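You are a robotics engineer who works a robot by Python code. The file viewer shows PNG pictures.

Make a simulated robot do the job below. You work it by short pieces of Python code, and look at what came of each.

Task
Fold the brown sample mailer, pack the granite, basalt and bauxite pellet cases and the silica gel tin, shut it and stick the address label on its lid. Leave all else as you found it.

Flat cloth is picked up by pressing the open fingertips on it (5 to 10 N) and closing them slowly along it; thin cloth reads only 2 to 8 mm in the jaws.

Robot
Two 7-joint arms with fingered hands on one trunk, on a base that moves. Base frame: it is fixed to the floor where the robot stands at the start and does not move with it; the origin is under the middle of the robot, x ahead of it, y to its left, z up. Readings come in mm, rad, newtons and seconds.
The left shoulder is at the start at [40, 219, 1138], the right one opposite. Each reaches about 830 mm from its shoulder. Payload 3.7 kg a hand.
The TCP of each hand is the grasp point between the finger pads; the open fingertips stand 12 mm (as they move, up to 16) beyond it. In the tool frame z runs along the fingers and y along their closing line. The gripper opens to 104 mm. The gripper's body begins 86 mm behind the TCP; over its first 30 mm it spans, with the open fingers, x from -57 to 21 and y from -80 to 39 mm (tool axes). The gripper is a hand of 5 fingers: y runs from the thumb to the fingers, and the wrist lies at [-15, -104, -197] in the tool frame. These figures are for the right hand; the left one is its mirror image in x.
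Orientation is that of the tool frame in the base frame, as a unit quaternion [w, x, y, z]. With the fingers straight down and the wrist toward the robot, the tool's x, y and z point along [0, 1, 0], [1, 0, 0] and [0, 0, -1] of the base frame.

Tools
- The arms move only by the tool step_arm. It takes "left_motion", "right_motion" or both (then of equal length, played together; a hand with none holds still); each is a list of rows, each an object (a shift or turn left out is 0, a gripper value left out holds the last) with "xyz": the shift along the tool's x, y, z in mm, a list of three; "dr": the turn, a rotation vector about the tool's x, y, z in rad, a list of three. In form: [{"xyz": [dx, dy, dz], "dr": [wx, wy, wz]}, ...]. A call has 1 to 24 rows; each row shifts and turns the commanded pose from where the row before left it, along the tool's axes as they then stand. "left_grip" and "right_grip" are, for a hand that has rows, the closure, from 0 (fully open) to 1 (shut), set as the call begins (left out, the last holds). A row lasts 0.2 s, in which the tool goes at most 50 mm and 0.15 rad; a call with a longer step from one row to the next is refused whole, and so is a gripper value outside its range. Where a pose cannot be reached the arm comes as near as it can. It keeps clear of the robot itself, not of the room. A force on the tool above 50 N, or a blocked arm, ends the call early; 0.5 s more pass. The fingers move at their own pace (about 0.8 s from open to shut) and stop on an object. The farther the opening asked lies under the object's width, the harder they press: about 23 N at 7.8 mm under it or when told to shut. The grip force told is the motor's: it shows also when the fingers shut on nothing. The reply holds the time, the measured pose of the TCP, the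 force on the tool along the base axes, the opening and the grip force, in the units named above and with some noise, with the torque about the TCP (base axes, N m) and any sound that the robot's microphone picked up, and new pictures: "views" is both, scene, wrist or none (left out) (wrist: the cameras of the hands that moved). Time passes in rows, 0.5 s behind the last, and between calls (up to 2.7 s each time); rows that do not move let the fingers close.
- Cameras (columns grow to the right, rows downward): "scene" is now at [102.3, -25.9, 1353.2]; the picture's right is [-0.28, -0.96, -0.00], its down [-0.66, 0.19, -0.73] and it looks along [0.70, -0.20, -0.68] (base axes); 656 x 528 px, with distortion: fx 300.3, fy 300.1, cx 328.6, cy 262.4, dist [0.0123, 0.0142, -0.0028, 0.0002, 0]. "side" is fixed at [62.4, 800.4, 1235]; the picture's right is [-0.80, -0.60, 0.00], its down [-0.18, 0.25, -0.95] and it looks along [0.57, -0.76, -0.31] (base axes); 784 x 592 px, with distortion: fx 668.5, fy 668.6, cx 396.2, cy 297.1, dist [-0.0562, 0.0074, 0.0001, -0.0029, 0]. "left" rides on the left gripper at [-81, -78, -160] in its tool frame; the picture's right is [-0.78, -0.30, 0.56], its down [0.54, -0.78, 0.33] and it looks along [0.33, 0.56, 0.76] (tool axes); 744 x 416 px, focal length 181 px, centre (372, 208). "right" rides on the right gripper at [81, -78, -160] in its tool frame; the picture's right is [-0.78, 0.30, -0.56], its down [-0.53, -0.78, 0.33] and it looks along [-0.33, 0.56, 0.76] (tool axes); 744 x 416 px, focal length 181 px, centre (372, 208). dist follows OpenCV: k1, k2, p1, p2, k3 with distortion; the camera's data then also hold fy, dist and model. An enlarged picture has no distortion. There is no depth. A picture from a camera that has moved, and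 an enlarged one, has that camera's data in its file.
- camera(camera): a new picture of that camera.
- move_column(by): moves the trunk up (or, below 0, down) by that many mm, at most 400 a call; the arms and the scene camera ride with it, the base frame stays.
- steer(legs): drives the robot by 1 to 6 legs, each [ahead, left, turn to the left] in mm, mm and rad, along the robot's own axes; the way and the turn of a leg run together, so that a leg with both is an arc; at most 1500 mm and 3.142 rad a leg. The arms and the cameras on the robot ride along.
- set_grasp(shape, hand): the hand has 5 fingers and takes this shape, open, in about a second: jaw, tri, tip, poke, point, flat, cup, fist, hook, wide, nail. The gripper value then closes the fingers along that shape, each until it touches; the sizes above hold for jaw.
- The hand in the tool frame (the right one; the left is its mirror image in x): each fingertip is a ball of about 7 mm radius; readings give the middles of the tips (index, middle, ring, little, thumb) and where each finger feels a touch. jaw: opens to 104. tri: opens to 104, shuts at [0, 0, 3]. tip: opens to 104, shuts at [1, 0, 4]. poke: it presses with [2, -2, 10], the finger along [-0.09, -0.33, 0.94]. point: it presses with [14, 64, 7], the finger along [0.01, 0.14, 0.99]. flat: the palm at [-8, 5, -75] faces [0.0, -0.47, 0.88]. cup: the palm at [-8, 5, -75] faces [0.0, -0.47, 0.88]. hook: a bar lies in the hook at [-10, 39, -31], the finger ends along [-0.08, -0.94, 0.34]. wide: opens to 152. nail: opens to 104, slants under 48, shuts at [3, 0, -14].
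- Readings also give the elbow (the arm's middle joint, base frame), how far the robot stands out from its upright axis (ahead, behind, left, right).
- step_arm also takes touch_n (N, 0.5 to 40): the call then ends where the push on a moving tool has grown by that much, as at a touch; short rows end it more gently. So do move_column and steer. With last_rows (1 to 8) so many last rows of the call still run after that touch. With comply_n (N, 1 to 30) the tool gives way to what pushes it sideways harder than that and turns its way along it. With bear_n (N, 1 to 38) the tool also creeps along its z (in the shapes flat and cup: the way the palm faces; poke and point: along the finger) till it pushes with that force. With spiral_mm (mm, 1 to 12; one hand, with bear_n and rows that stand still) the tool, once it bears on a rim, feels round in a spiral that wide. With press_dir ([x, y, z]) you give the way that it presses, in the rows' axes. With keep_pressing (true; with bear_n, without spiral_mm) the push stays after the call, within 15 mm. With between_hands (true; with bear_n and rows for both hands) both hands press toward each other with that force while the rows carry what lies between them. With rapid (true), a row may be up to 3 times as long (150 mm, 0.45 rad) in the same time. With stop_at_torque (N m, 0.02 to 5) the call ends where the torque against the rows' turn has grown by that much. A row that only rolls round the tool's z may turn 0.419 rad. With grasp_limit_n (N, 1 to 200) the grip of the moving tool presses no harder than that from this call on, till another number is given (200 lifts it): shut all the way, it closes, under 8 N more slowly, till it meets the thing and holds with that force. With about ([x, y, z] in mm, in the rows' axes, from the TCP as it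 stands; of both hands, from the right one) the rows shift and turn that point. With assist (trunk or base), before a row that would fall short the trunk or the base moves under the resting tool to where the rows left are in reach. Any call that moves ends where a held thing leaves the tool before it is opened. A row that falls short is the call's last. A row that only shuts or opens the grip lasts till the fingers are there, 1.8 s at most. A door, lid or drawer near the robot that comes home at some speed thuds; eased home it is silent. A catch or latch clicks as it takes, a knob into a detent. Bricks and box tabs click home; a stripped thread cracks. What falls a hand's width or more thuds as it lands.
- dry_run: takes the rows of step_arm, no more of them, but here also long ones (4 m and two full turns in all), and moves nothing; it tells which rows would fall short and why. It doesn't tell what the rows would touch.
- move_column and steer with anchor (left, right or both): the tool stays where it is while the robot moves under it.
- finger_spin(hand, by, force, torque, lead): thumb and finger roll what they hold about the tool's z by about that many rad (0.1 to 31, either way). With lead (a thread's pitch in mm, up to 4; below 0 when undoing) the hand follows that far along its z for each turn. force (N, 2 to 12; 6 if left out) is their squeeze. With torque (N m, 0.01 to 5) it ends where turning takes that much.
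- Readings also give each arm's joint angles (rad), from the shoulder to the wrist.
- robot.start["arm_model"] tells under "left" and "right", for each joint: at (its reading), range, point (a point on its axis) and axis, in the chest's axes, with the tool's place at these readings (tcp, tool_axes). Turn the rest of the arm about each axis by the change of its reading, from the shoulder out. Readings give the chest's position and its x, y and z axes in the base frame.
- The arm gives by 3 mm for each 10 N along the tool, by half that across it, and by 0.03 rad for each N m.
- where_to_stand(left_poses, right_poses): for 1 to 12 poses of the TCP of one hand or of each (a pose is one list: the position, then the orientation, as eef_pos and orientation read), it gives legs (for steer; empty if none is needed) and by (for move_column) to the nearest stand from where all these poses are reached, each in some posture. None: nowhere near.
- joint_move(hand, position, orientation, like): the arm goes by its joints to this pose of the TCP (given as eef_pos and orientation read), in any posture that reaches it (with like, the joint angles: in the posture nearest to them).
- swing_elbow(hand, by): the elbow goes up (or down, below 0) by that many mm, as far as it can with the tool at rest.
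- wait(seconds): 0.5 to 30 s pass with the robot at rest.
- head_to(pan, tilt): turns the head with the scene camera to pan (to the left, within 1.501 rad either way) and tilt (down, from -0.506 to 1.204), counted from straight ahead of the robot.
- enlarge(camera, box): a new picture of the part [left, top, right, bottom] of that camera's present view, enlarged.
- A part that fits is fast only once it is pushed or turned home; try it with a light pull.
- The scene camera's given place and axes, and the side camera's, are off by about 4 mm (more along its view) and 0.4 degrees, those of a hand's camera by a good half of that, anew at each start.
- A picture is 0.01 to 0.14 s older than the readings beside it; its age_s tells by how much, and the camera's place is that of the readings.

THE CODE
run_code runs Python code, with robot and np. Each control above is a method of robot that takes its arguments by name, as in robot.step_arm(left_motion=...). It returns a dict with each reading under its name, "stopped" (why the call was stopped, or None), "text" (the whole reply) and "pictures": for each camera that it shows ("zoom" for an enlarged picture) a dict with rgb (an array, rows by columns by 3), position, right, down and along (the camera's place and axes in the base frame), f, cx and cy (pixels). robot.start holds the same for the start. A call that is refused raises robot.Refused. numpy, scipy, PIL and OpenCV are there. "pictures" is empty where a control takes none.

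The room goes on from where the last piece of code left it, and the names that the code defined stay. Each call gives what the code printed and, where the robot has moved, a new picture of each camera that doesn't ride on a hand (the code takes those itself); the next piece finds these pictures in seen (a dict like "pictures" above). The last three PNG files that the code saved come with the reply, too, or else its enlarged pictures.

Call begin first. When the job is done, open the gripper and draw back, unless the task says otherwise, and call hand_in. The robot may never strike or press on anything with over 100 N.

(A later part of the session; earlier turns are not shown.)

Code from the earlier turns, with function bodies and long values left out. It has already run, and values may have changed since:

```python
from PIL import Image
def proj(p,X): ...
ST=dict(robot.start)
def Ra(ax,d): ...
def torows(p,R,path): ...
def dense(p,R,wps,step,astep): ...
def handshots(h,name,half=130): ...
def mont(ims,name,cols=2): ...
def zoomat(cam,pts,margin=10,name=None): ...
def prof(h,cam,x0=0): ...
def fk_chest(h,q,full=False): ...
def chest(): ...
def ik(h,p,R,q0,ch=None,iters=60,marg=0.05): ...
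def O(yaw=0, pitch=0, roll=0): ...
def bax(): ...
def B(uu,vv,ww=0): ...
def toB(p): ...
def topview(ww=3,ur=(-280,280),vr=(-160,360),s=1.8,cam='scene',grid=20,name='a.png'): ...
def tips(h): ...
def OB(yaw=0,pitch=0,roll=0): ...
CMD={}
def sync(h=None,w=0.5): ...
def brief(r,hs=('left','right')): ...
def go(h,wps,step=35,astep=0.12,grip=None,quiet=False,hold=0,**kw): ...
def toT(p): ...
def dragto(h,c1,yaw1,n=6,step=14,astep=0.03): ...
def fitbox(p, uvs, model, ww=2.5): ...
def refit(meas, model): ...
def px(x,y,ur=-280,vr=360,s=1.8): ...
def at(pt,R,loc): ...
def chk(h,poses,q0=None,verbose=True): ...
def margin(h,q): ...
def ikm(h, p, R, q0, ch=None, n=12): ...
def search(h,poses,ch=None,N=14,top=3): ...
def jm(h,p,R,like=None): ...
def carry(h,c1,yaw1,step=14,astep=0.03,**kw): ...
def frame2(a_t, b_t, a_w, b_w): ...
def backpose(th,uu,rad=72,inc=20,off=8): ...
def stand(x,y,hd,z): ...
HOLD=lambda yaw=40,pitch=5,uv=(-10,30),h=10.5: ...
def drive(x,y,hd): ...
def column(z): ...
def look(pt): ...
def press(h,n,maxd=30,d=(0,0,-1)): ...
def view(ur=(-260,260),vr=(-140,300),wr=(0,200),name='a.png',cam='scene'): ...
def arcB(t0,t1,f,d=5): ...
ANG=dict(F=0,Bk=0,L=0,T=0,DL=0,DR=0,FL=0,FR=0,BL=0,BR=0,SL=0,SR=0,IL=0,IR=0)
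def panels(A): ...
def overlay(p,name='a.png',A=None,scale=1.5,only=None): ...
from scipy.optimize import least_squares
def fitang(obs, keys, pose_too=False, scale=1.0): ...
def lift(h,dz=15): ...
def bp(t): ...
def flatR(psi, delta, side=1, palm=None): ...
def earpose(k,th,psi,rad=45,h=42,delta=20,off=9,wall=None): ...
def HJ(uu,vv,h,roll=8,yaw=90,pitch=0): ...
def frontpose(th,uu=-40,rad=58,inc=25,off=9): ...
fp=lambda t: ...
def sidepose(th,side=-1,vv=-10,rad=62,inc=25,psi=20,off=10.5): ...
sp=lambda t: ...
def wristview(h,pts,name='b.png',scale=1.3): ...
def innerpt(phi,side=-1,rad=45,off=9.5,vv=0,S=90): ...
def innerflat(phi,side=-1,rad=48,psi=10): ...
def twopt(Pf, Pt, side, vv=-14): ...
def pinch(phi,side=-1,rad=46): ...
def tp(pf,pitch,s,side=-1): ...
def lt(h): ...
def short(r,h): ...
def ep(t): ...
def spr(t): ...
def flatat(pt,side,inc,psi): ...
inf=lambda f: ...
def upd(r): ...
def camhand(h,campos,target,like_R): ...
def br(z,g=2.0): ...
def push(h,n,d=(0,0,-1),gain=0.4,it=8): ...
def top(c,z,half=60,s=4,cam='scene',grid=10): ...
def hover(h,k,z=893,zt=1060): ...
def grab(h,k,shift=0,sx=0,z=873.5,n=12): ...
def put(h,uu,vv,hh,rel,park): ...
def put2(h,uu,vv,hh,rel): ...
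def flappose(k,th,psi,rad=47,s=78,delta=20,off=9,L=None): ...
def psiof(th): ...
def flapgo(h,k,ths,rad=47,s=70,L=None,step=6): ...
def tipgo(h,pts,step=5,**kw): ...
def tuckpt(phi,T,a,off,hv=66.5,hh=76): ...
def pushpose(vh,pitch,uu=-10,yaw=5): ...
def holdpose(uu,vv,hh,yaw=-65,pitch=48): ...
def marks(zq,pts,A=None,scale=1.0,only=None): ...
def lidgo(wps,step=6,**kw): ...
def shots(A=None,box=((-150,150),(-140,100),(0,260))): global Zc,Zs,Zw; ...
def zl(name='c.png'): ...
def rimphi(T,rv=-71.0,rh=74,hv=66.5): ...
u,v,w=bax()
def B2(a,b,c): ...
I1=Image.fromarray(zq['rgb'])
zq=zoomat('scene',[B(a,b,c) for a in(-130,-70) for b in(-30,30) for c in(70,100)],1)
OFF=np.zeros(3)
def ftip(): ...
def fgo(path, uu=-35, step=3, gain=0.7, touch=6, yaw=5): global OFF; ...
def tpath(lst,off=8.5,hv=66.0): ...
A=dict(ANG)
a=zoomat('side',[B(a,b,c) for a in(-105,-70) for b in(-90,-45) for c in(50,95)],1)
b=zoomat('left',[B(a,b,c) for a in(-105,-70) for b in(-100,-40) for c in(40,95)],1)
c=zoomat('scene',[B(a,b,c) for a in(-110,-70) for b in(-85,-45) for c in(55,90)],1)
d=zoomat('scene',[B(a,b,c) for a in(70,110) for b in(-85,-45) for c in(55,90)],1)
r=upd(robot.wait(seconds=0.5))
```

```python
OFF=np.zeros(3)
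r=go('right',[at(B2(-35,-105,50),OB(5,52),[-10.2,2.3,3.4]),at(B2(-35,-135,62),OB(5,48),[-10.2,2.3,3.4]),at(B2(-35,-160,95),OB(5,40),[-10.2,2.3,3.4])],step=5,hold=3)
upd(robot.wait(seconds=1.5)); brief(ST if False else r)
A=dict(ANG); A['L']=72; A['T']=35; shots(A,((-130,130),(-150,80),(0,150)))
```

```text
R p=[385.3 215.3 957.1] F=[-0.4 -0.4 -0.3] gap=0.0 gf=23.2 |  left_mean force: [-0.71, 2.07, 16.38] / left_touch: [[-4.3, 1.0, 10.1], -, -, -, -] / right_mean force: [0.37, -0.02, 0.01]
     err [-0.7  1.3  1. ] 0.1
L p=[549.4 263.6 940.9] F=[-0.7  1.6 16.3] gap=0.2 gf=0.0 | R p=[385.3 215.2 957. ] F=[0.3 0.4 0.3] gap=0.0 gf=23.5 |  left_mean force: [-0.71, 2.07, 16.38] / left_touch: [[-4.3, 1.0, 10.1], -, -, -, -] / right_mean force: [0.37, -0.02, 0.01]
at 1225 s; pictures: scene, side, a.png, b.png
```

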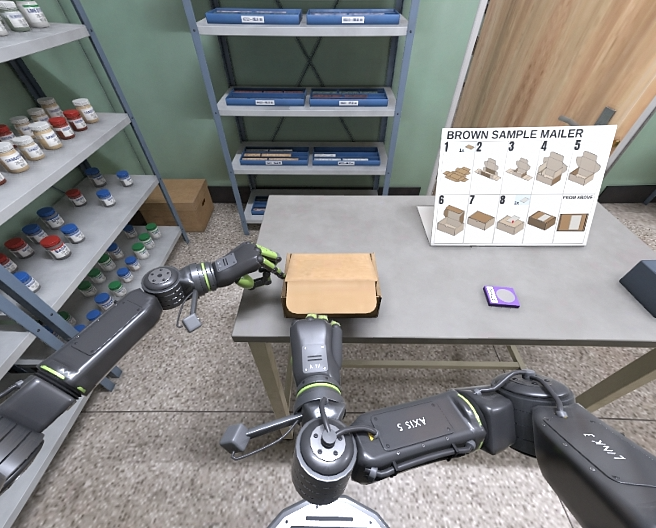

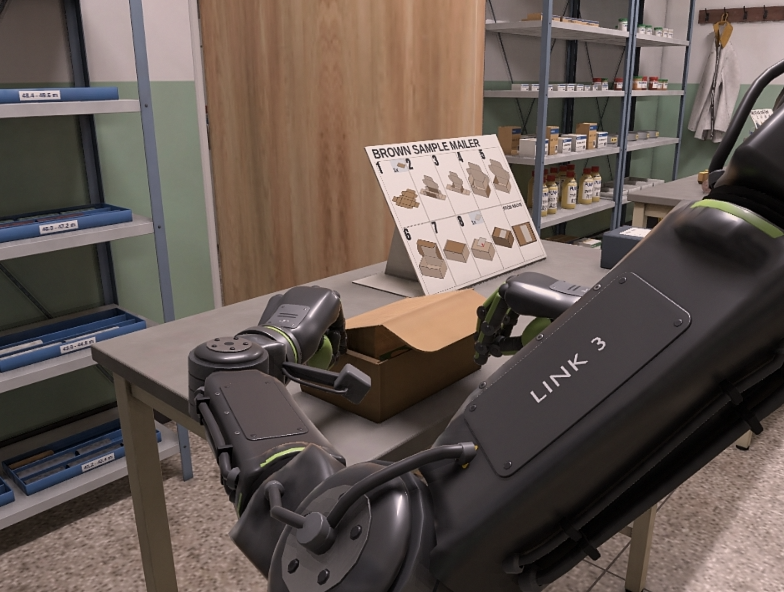

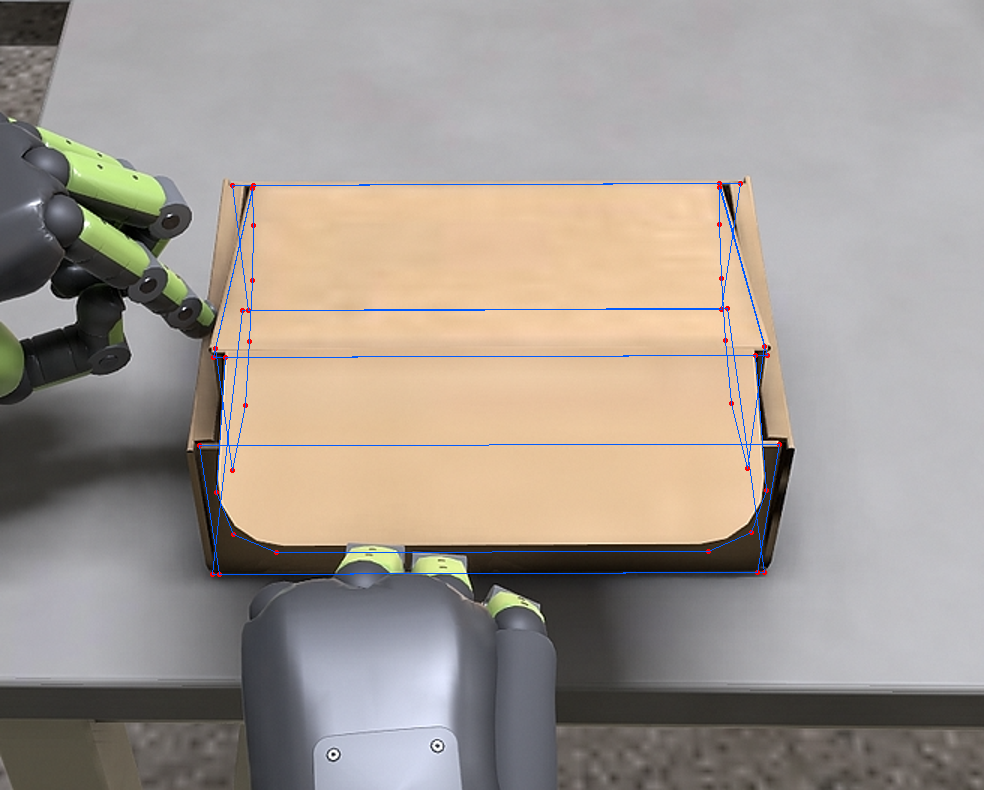

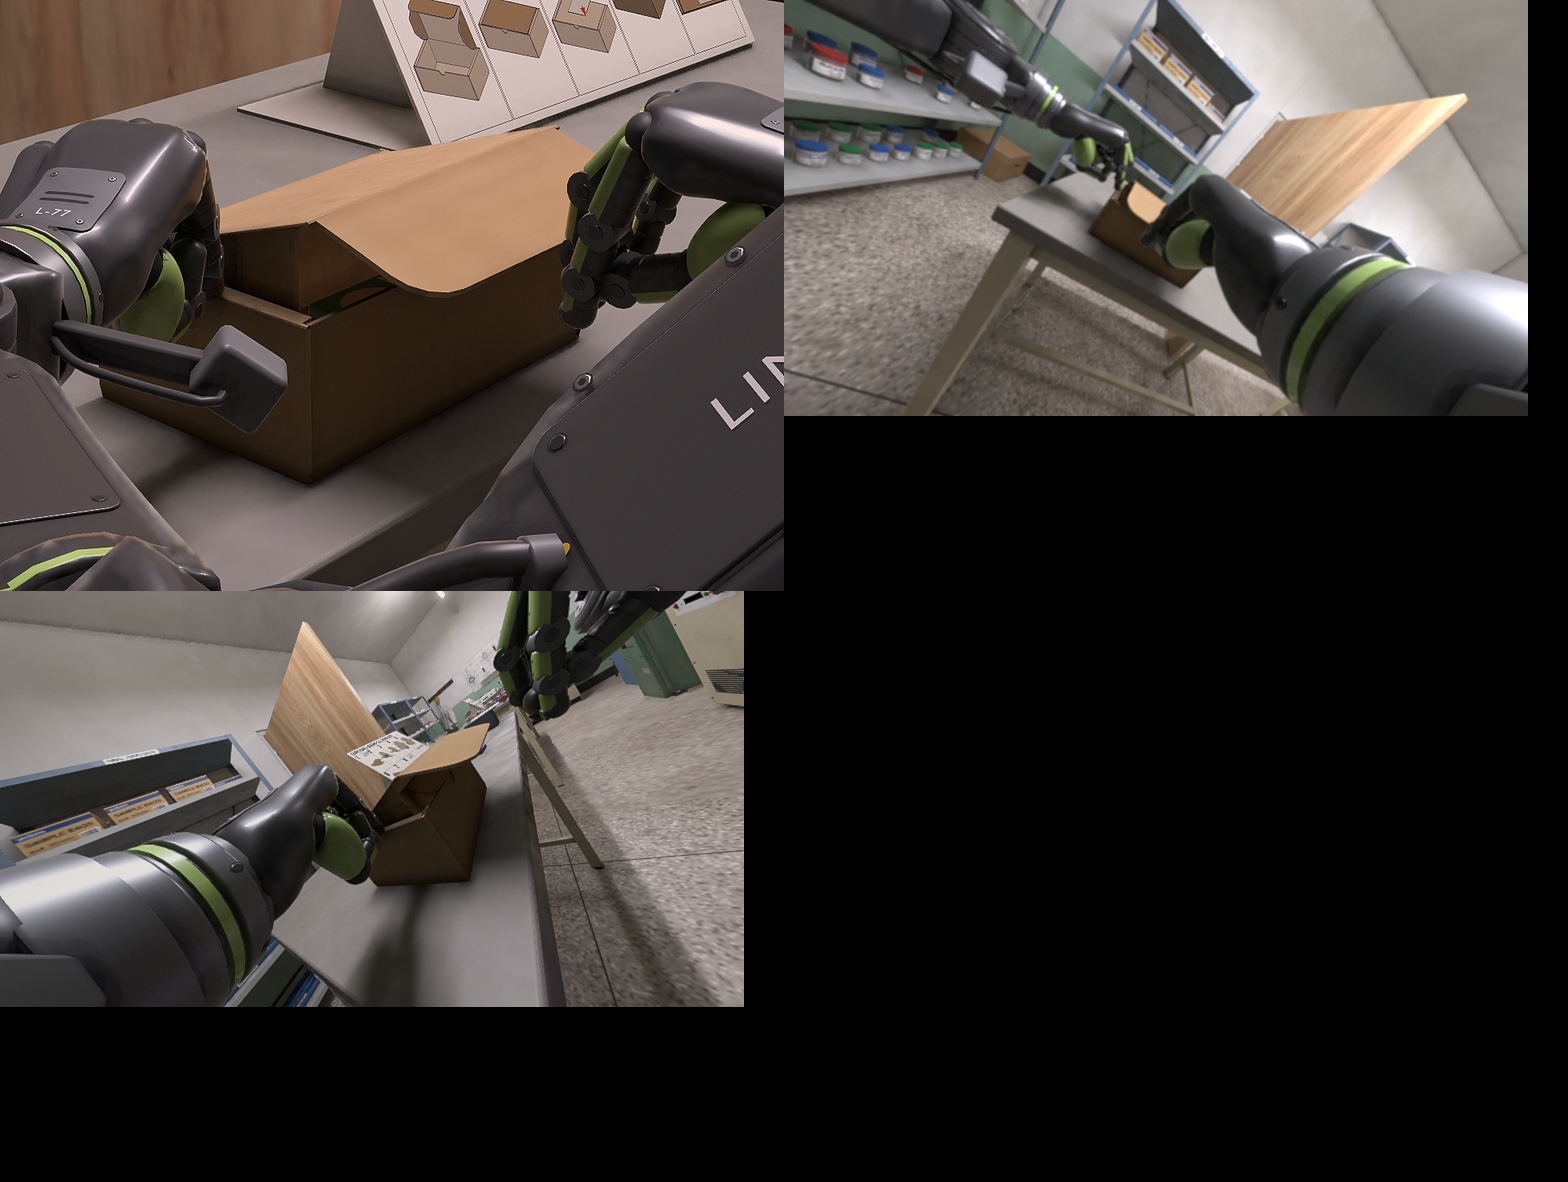

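```python
sync('right'); OFF=np.array([0,2.,0])
r=fgo([(-145,89,36),(-130,89,36),(-118,89,36),(-106,89,36)],step=3.5)
A=dict(ANG); A['L']=62; A['T']=65; shots(A,((-130,130),(-130,80),(0,170)))
```

```text
tgt [-145   89] got [ -32.9 -142.3   86.8] F(v,w) [ 0.4 -0.4] holder [-0.4  3.  16.8] [-101.    -6.3   77.8]
tgt [-130   89] got [ -36.1 -128.2   89.7] F(v,w) [ 0.7 -0.4] holder [-0.3  2.2 17. ] [-101.    -6.3   77.8]
tgt [-118   89] got [ -34.2 -119.9   88.4] F(v,w) [-1.8  0.1] holder [ 0.5  2.3 15.6] [-101.    -6.3   77.8]
tgt [-106   89] got [ -34.6 -107.7   89.4] F(v,w) [-2.9  0.7] holder [ 0.7  1.6 15.7] [-100.8   -6.2   77.9]
at 1231 s; pictures: scene, side, a.png, b.png
```

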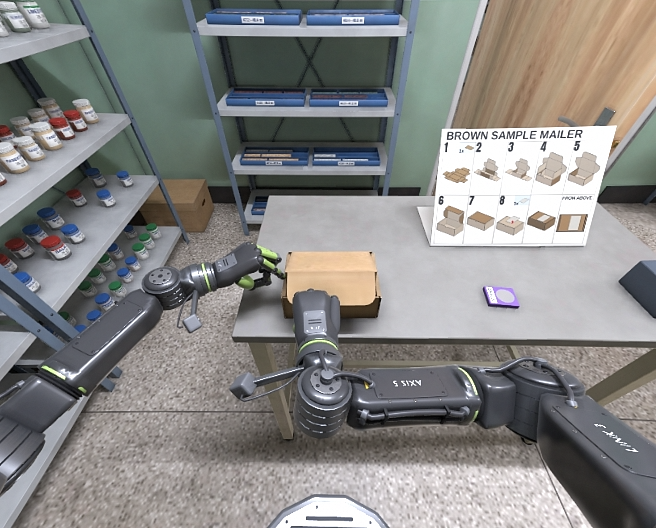

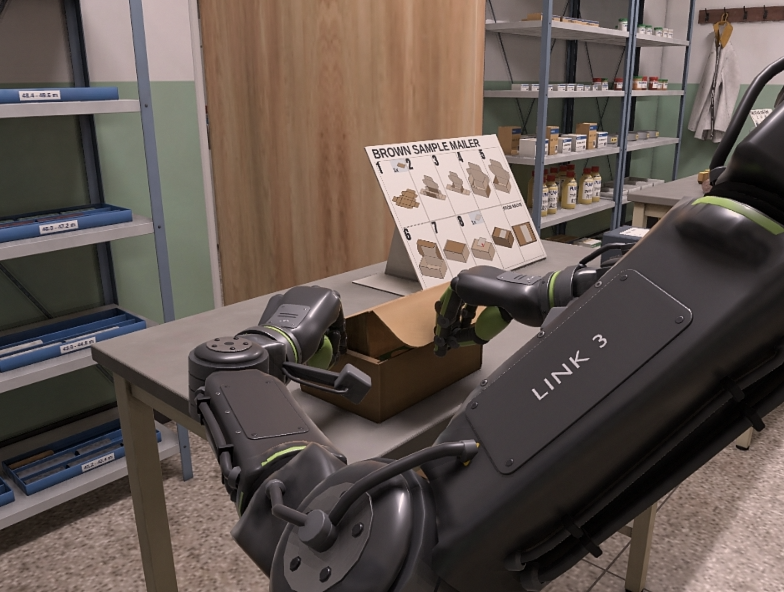

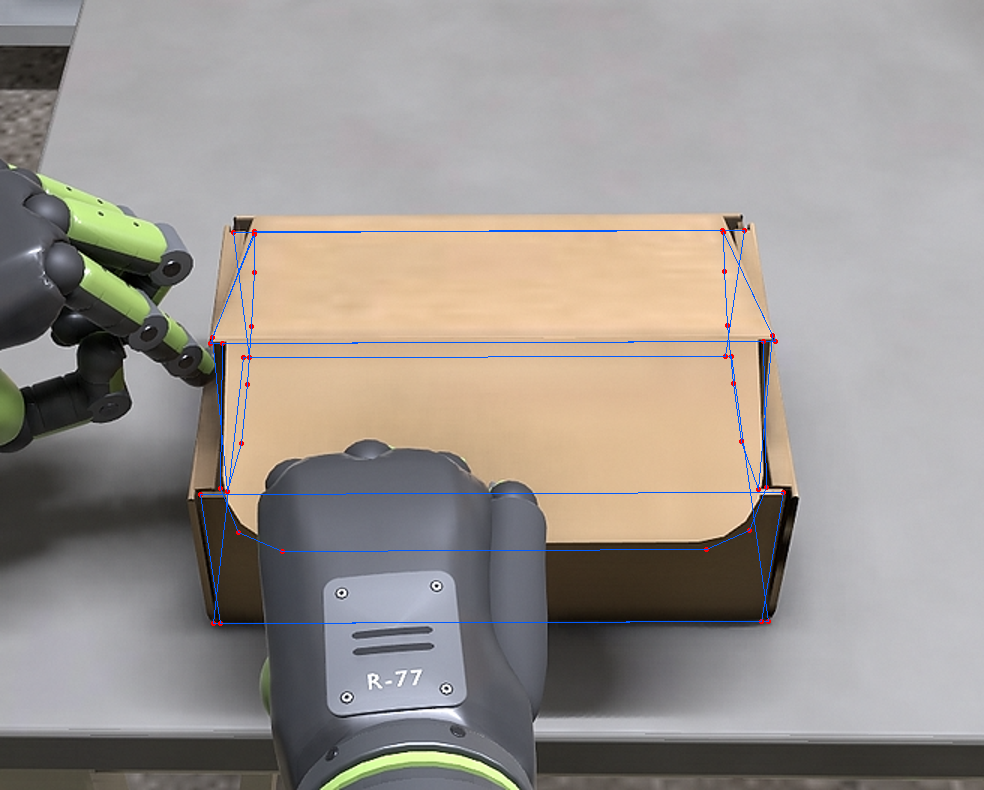

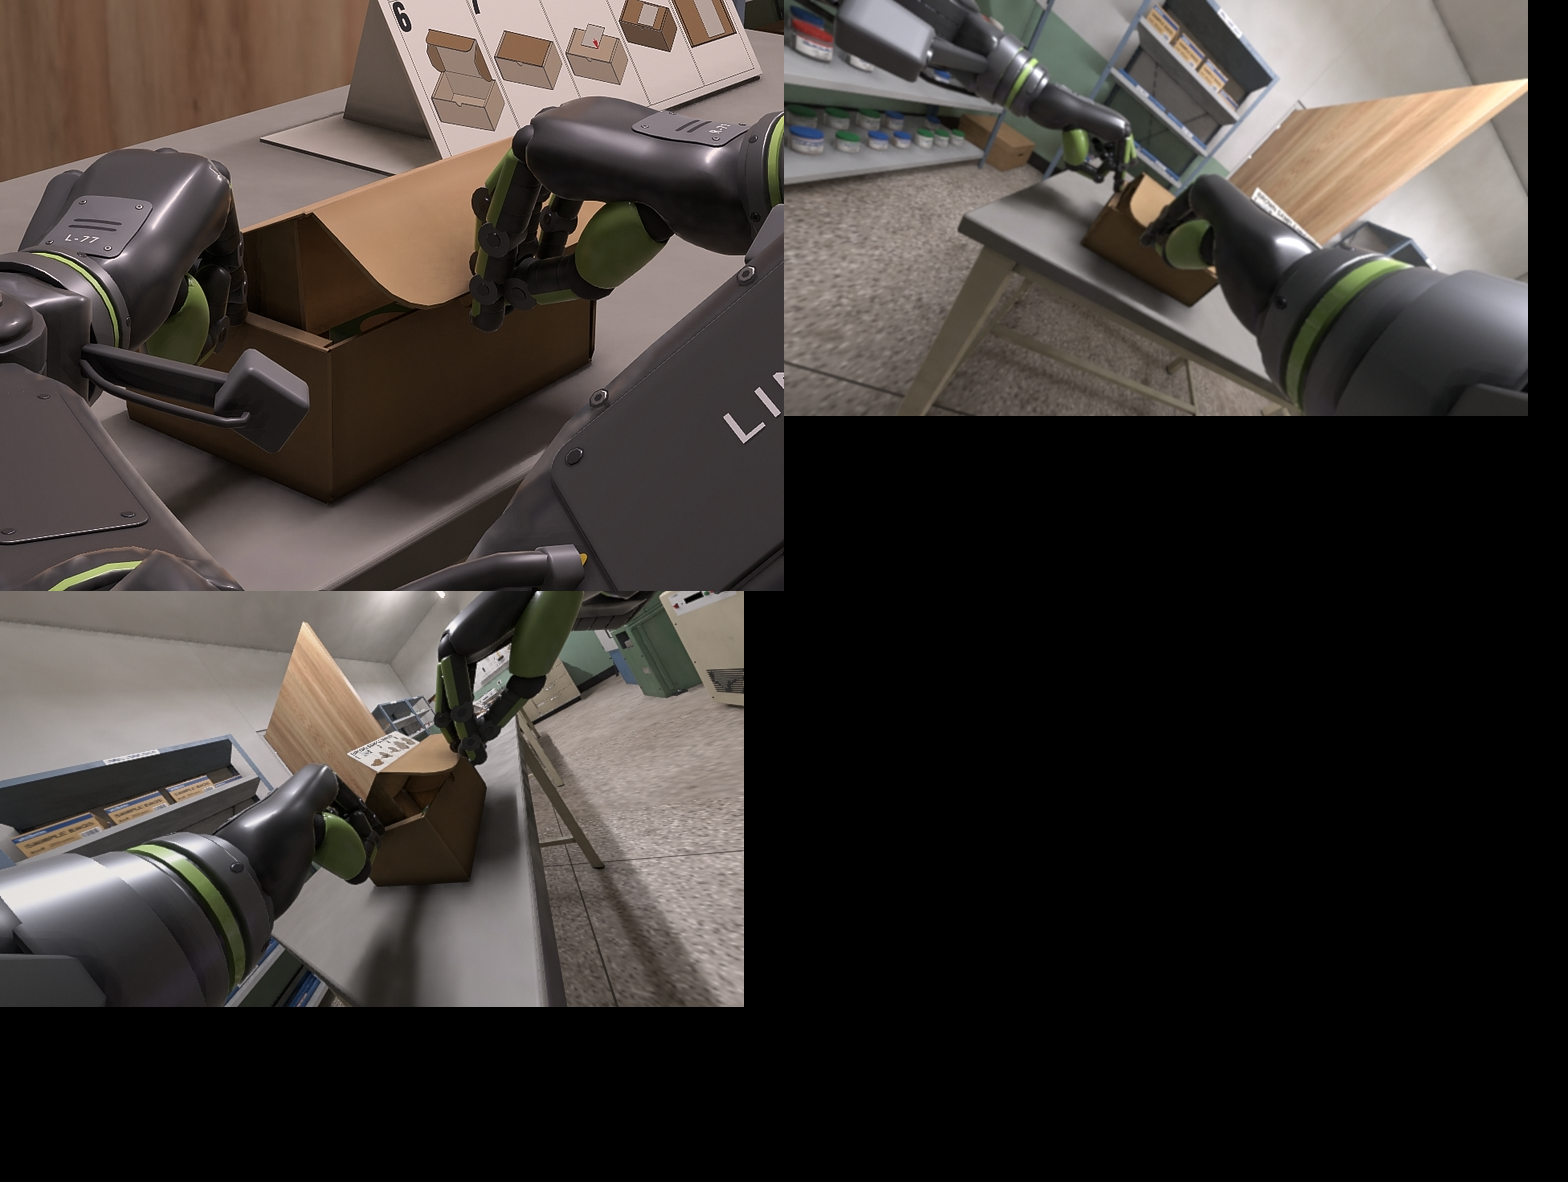

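```python
r=fgo([(-95,88,36),(-85,88,37),(-76,88,38)],step=3)
A=dict(ANG); A['Bk']=84; A['L']=62; A['T']=93; shots(A,((-130,130),(-110,80),(0,170)))
```

```text
tgt [-95  88] got [-34.2 -94.4  87.2] F(v,w) [-3.9  1.2] holder [ 0.1  2.  16.3] [-100.8   -6.2   77.9]
tgt [-85  88] got [-35.7 -85.7  87.7] F(v,w) [-3.  0.] holder [-0.1  1.3 16.6] [-100.8   -6.2   77.9]
tgt [-76  88] got [-36.2 -74.8  87.3] F(v,w) [-2.2  0.5] holder [-0.3  1.5 15.4] [-100.9   -6.2   77.8]
at 1235 s; pictures: scene, side, a.png, b.png
```

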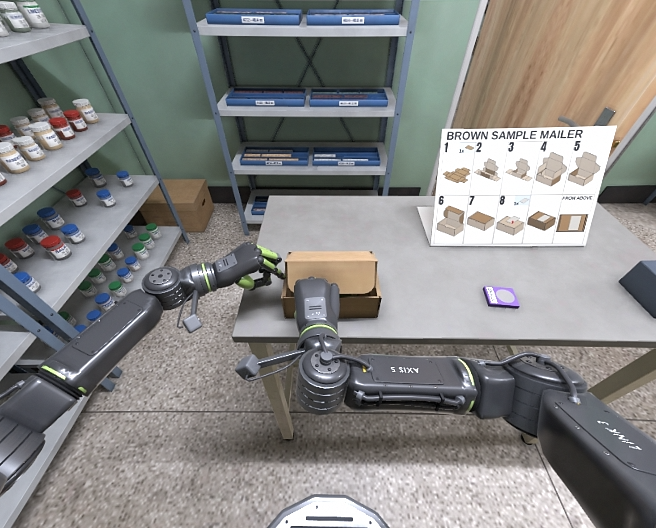

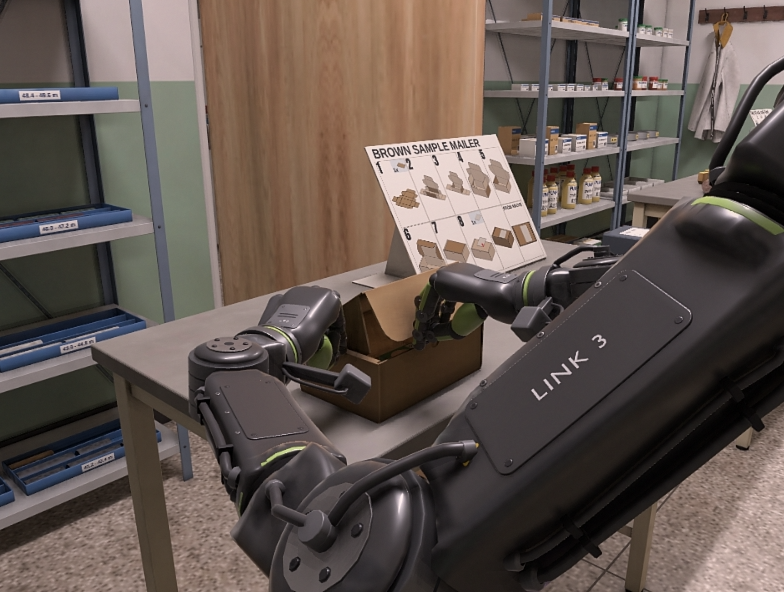

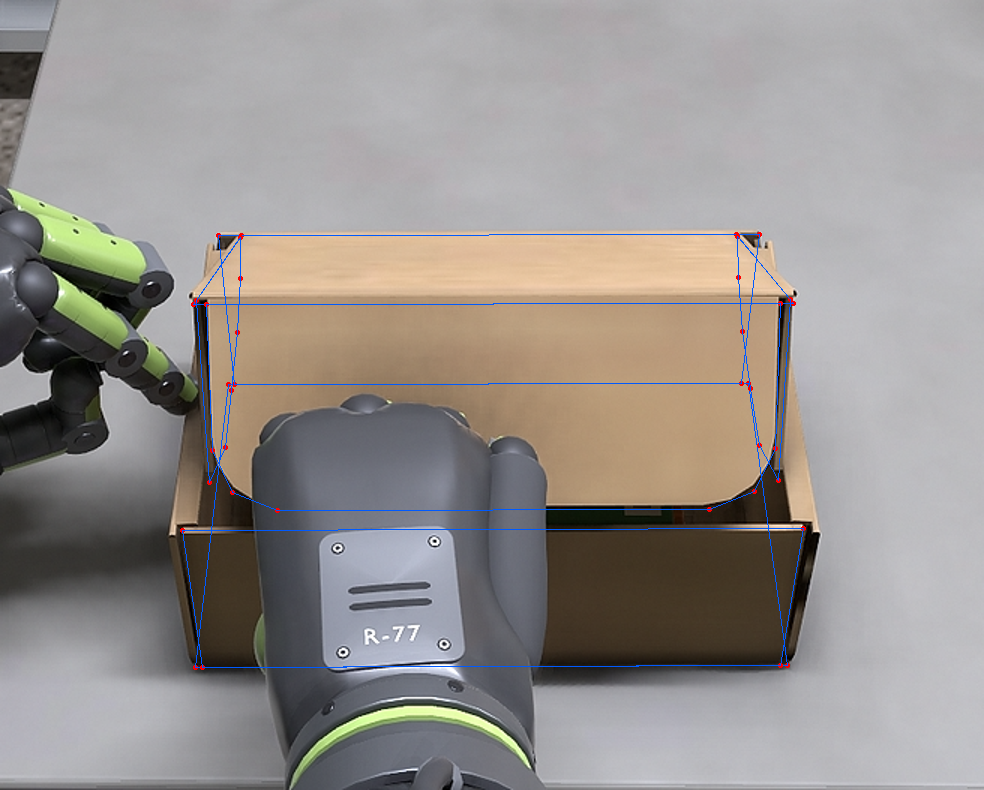

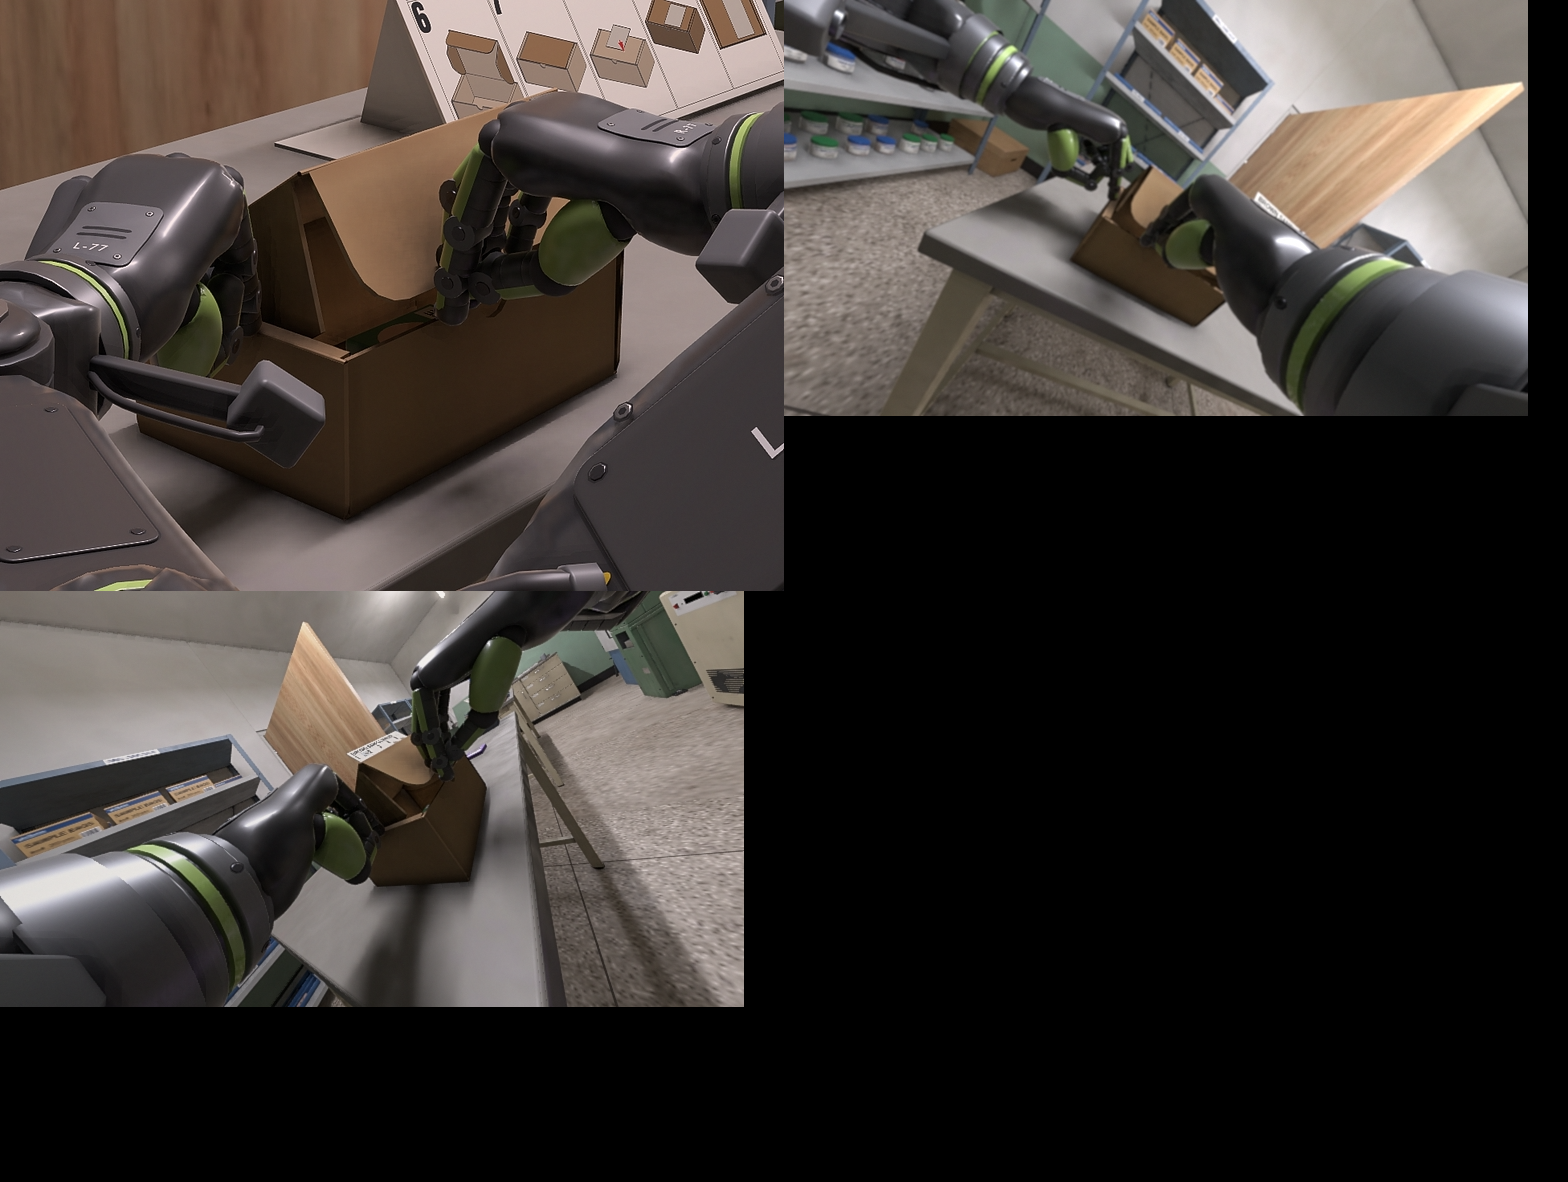

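```python
fitang([(Zs,(234,232),'L',0),(Zs,(746,231),'L',3),(Zs,(192,296),'L',1),(Zs,(795,294),'L',2),(Zs,(703,505),'T',4),(Zs,(182,527),'F',1),(Zs,(806,526),'F',2)],['L','T','F','Bk'],scale=1.5)
print(toB(panels(ANG)['T'][3]))
r=go('right',[at(B2(-35,-95,86),OB(5,38),[-10.2,2.3,3.4]),at(B2(-35,-125,84),OB(5,42),[-10.2,2.3,3.4])],step=4,hold=3)
A=dict(ANG); A['L']=72; A['T']=68; shots(A,((-130,130),(-130,80),(0,170)))
```

```text
{'L': 62.4, 'T': 92.7, 'F': 94.1, 'Bk': 82.9} res [ 5.4  1.1 -6.8  1.   1.3  0.6 -1.2  0.9  4.3 -1.6  0.3  0.5 -1.9 -0.1] 
[-68.    -66.766  92.578]
R p=[420.8 210.2 943.4] F=[ 0.1 -0.2  0.8] gap=0.0 gf=23.1 |  left_mean force: [-0.56, 1.75, 16.52] / left_touch: [[-4.4, 1.4, 10.8], -, -, -, -] / right_mean force: [-0.3, 0.27, 0.12]
     err [-0.  -1.3 -1.6] 0.4
at 1239 s; pictures: scene, side, a.png, b.png
```

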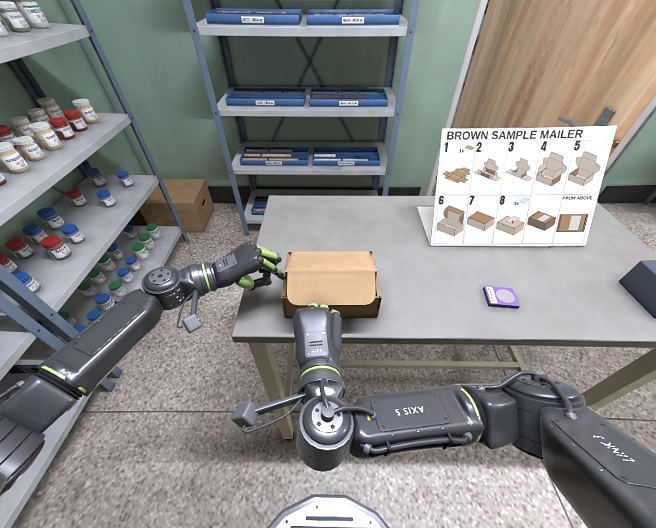

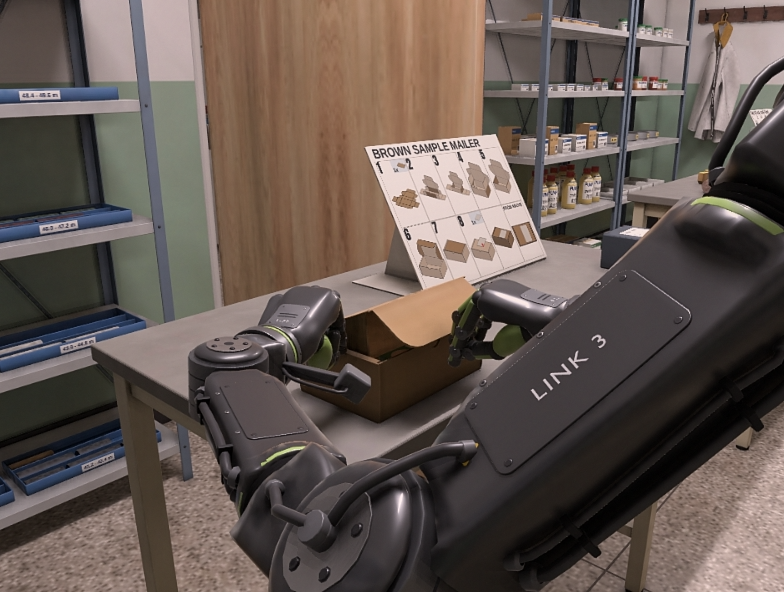

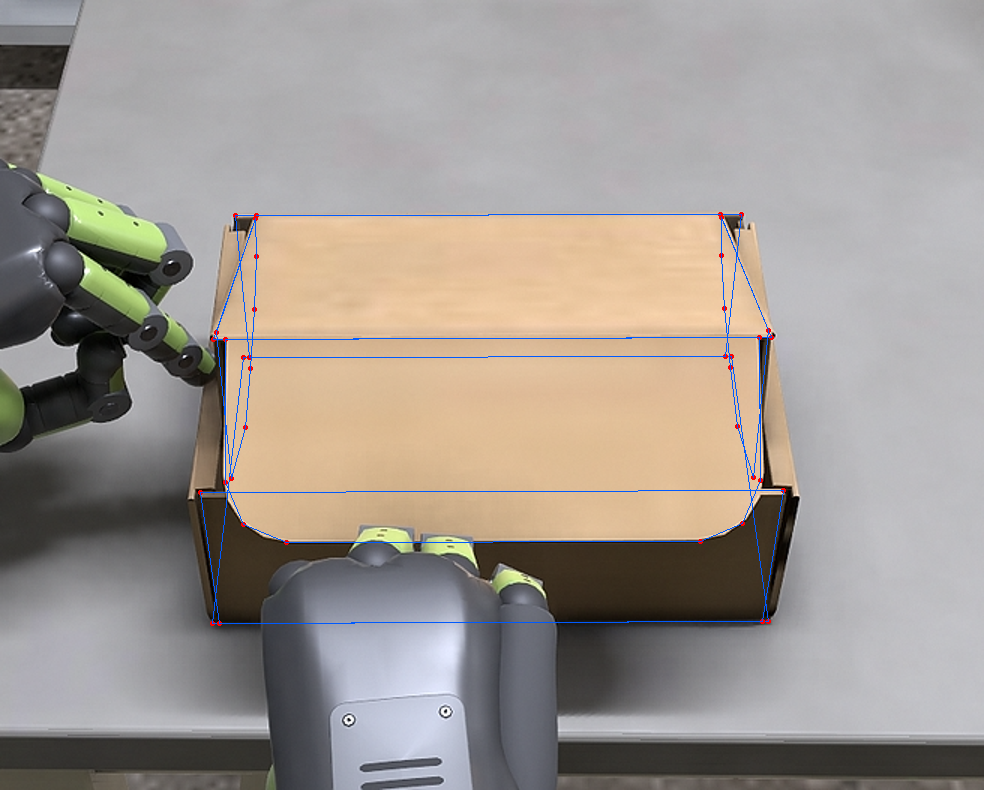

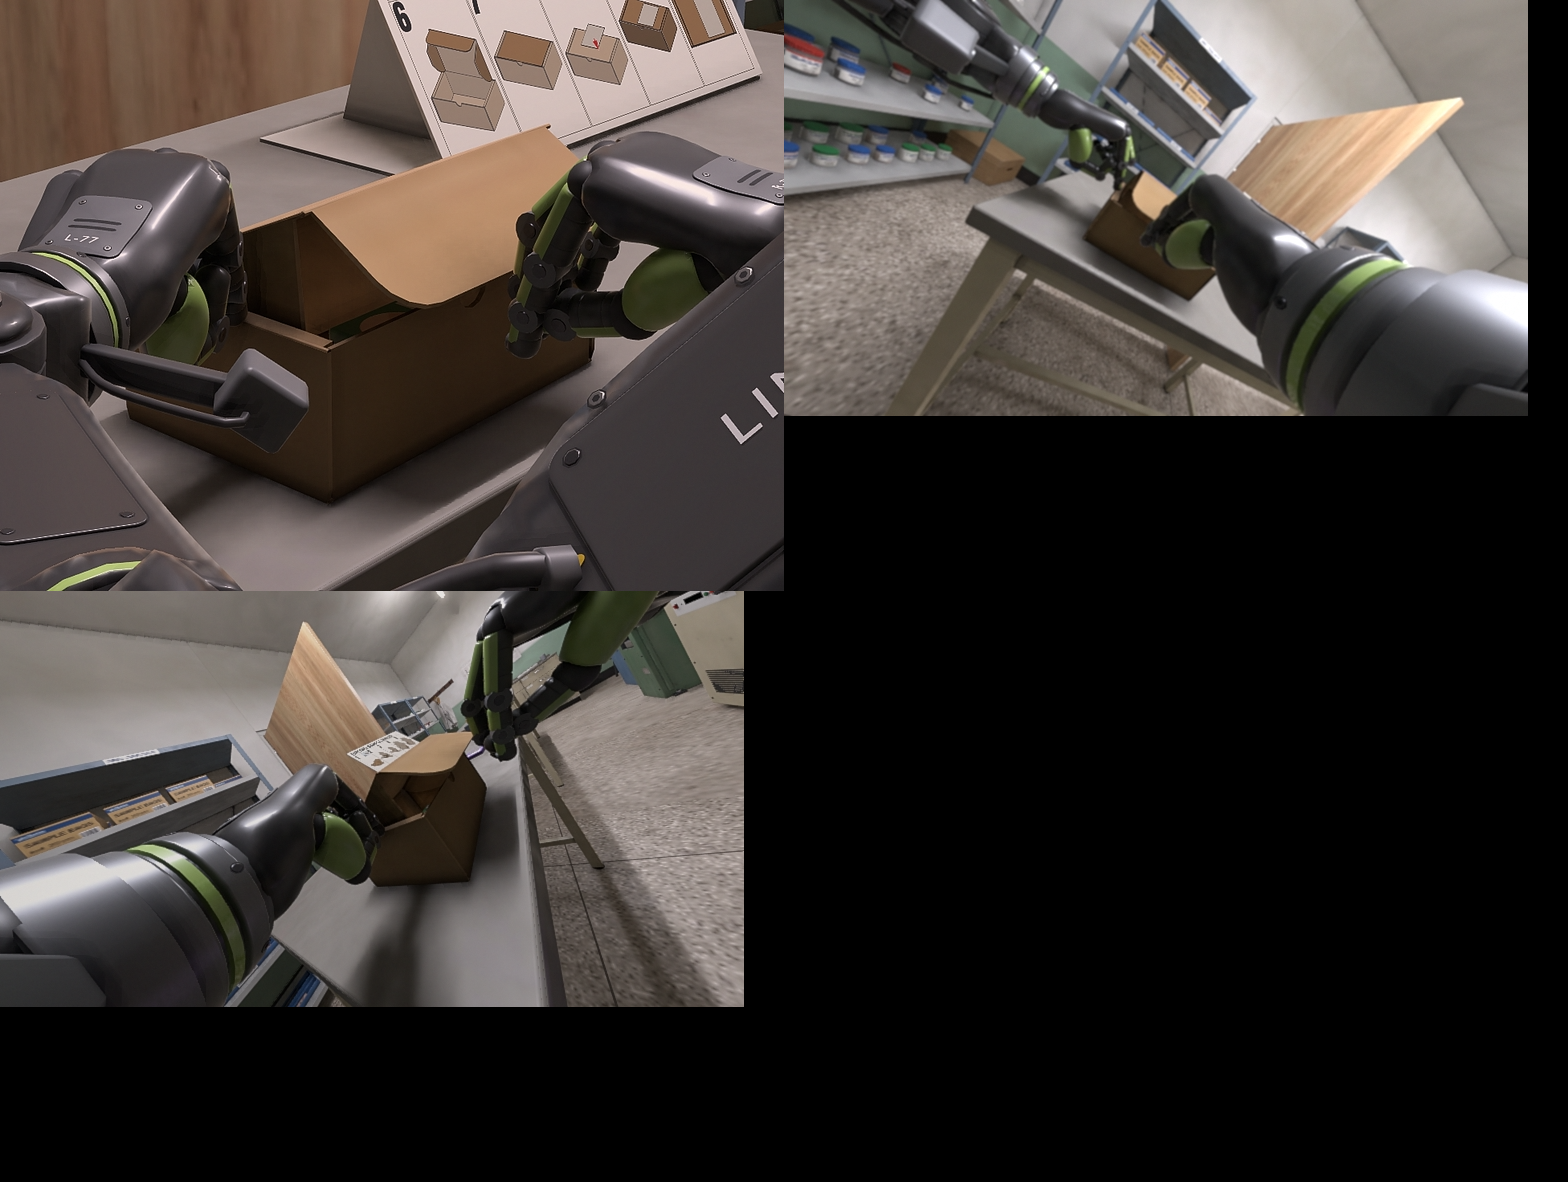

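```python
def sidefit(Z,obs,keys=('L','T')):
    def f(x):
        A=dict(ANG); A.update(zip(keys,x[:-2])); P=panels(A)
        return np.concatenate([proj(Z,P[k][i])[0]+x[-2:]-uv for uv,k,i in obs])
    s=least_squares(f,[ANG[k] for k in keys]+[0,0]); ANG.update({k:float(a) for k,a in zip(keys,s.x)}); print(np.round(s.x,1),np.round(s.fun,1))
    P=panels(ANG); print('crease',toB(P['L'][1]).round(1),'tip',toB(P['T'][3]).round(1))
ANG['L']=72; ANG['T']=60
sidefit(Zc,[((334,346),'F',1),((334,498),'F',0),((306,210),'L',1),((549,126),'L',2),((430,304),'T',3),((317,213),'T',0)])
overlay(Zc,'a.png',only=['F','L','T','DL','SL'])
```

```text
[72.1 60.4  7.1 -5.4] [-8.   1.6  2.   0.9 -0.1  0.8  4.1 -4.   7.   5.2 -4.8 -4.5]
crease [-92.  -42.3 130.2] tip [-68.  -96.9  91.3]
at 1239 s; pictures: a.png
```

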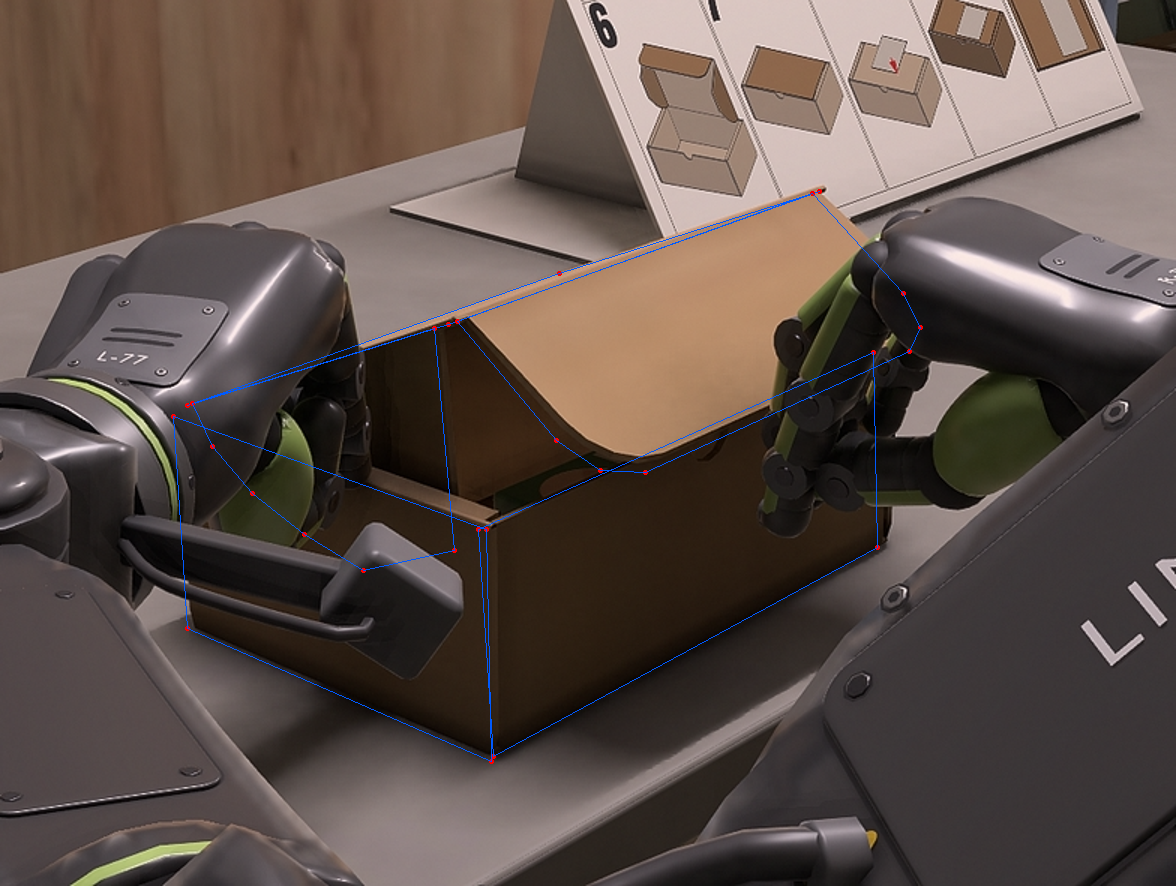

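```python
sync('right'); OFF=np.array([0,1.,0])
r=fgo([(-115,83,37),(-102,84,37),(-88,86,37),(-76,87,38),(-67,87,39)],step=3.5)
A=dict(ANG); A['L']=58; A['T']=101; shots(A,((-130,130),(-110,80),(0,170)))
import shutil; shutil.copy('b.png','c.png')
r=go('right',[at(B2(-35,-90,85),OB(5,39),[-10.2,2.3,3.4]),at(B2(-35,-118,84),OB(5,44),[-10.2,2.3,3.4])],step=4,hold=3)
A=dict(ANG); A['L']=70; A['T']=68; shots(A,((-130,130),(-130,80),(0,170)))
```

```text
tgt [-115   83] got [ -35.5 -111.3   82.3] F(v,w) [0.2 0.3] holder [ 0.9  1.2 16.3] [-99.6  -5.3  79.1]
tgt [-102   84] got [ -34.5 -102.9   85.5] F(v,w) [-1.6  0.3] holder [ 1.1  2.2 16.7] [-101.4   -6.2   80.1]
tgt [-88  86] got [-33.7 -89.7  85.2] F(v,w) [-0.9  0. ] holder [-0.4  2.  16.2] [-101.1   -5.1   79.4]
tgt [-76  87] got [-34.5 -77.5  84.9] F(v,w) [-2.7 -0.6] holder [ 0.1  2.  16.6] [-101.1   -5.    79.4]
tgt [-67  87] got [-34.6 -66.7  87.2] F(v,w) [-2.9 -0.2] holder [ 0.1  3.7 15.5] [-101.1   -5.    79.4]
R p=[428.2 211.9 945.2] F=[ 1.1 -0.2  0.4] gap=0.0 gf=22.5 |  left_mean force: [-1.76, 2.45, 16.77] / left_touch: [[-4.6, 1.0, 9.9], -, -, -, -] / right_mean force: [0.03, -0.28, -0.08]
     err [0.4 1.  0.4] 0.1
at 1249 s; pictures: scene, side, c.png, a.png, b.png
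```

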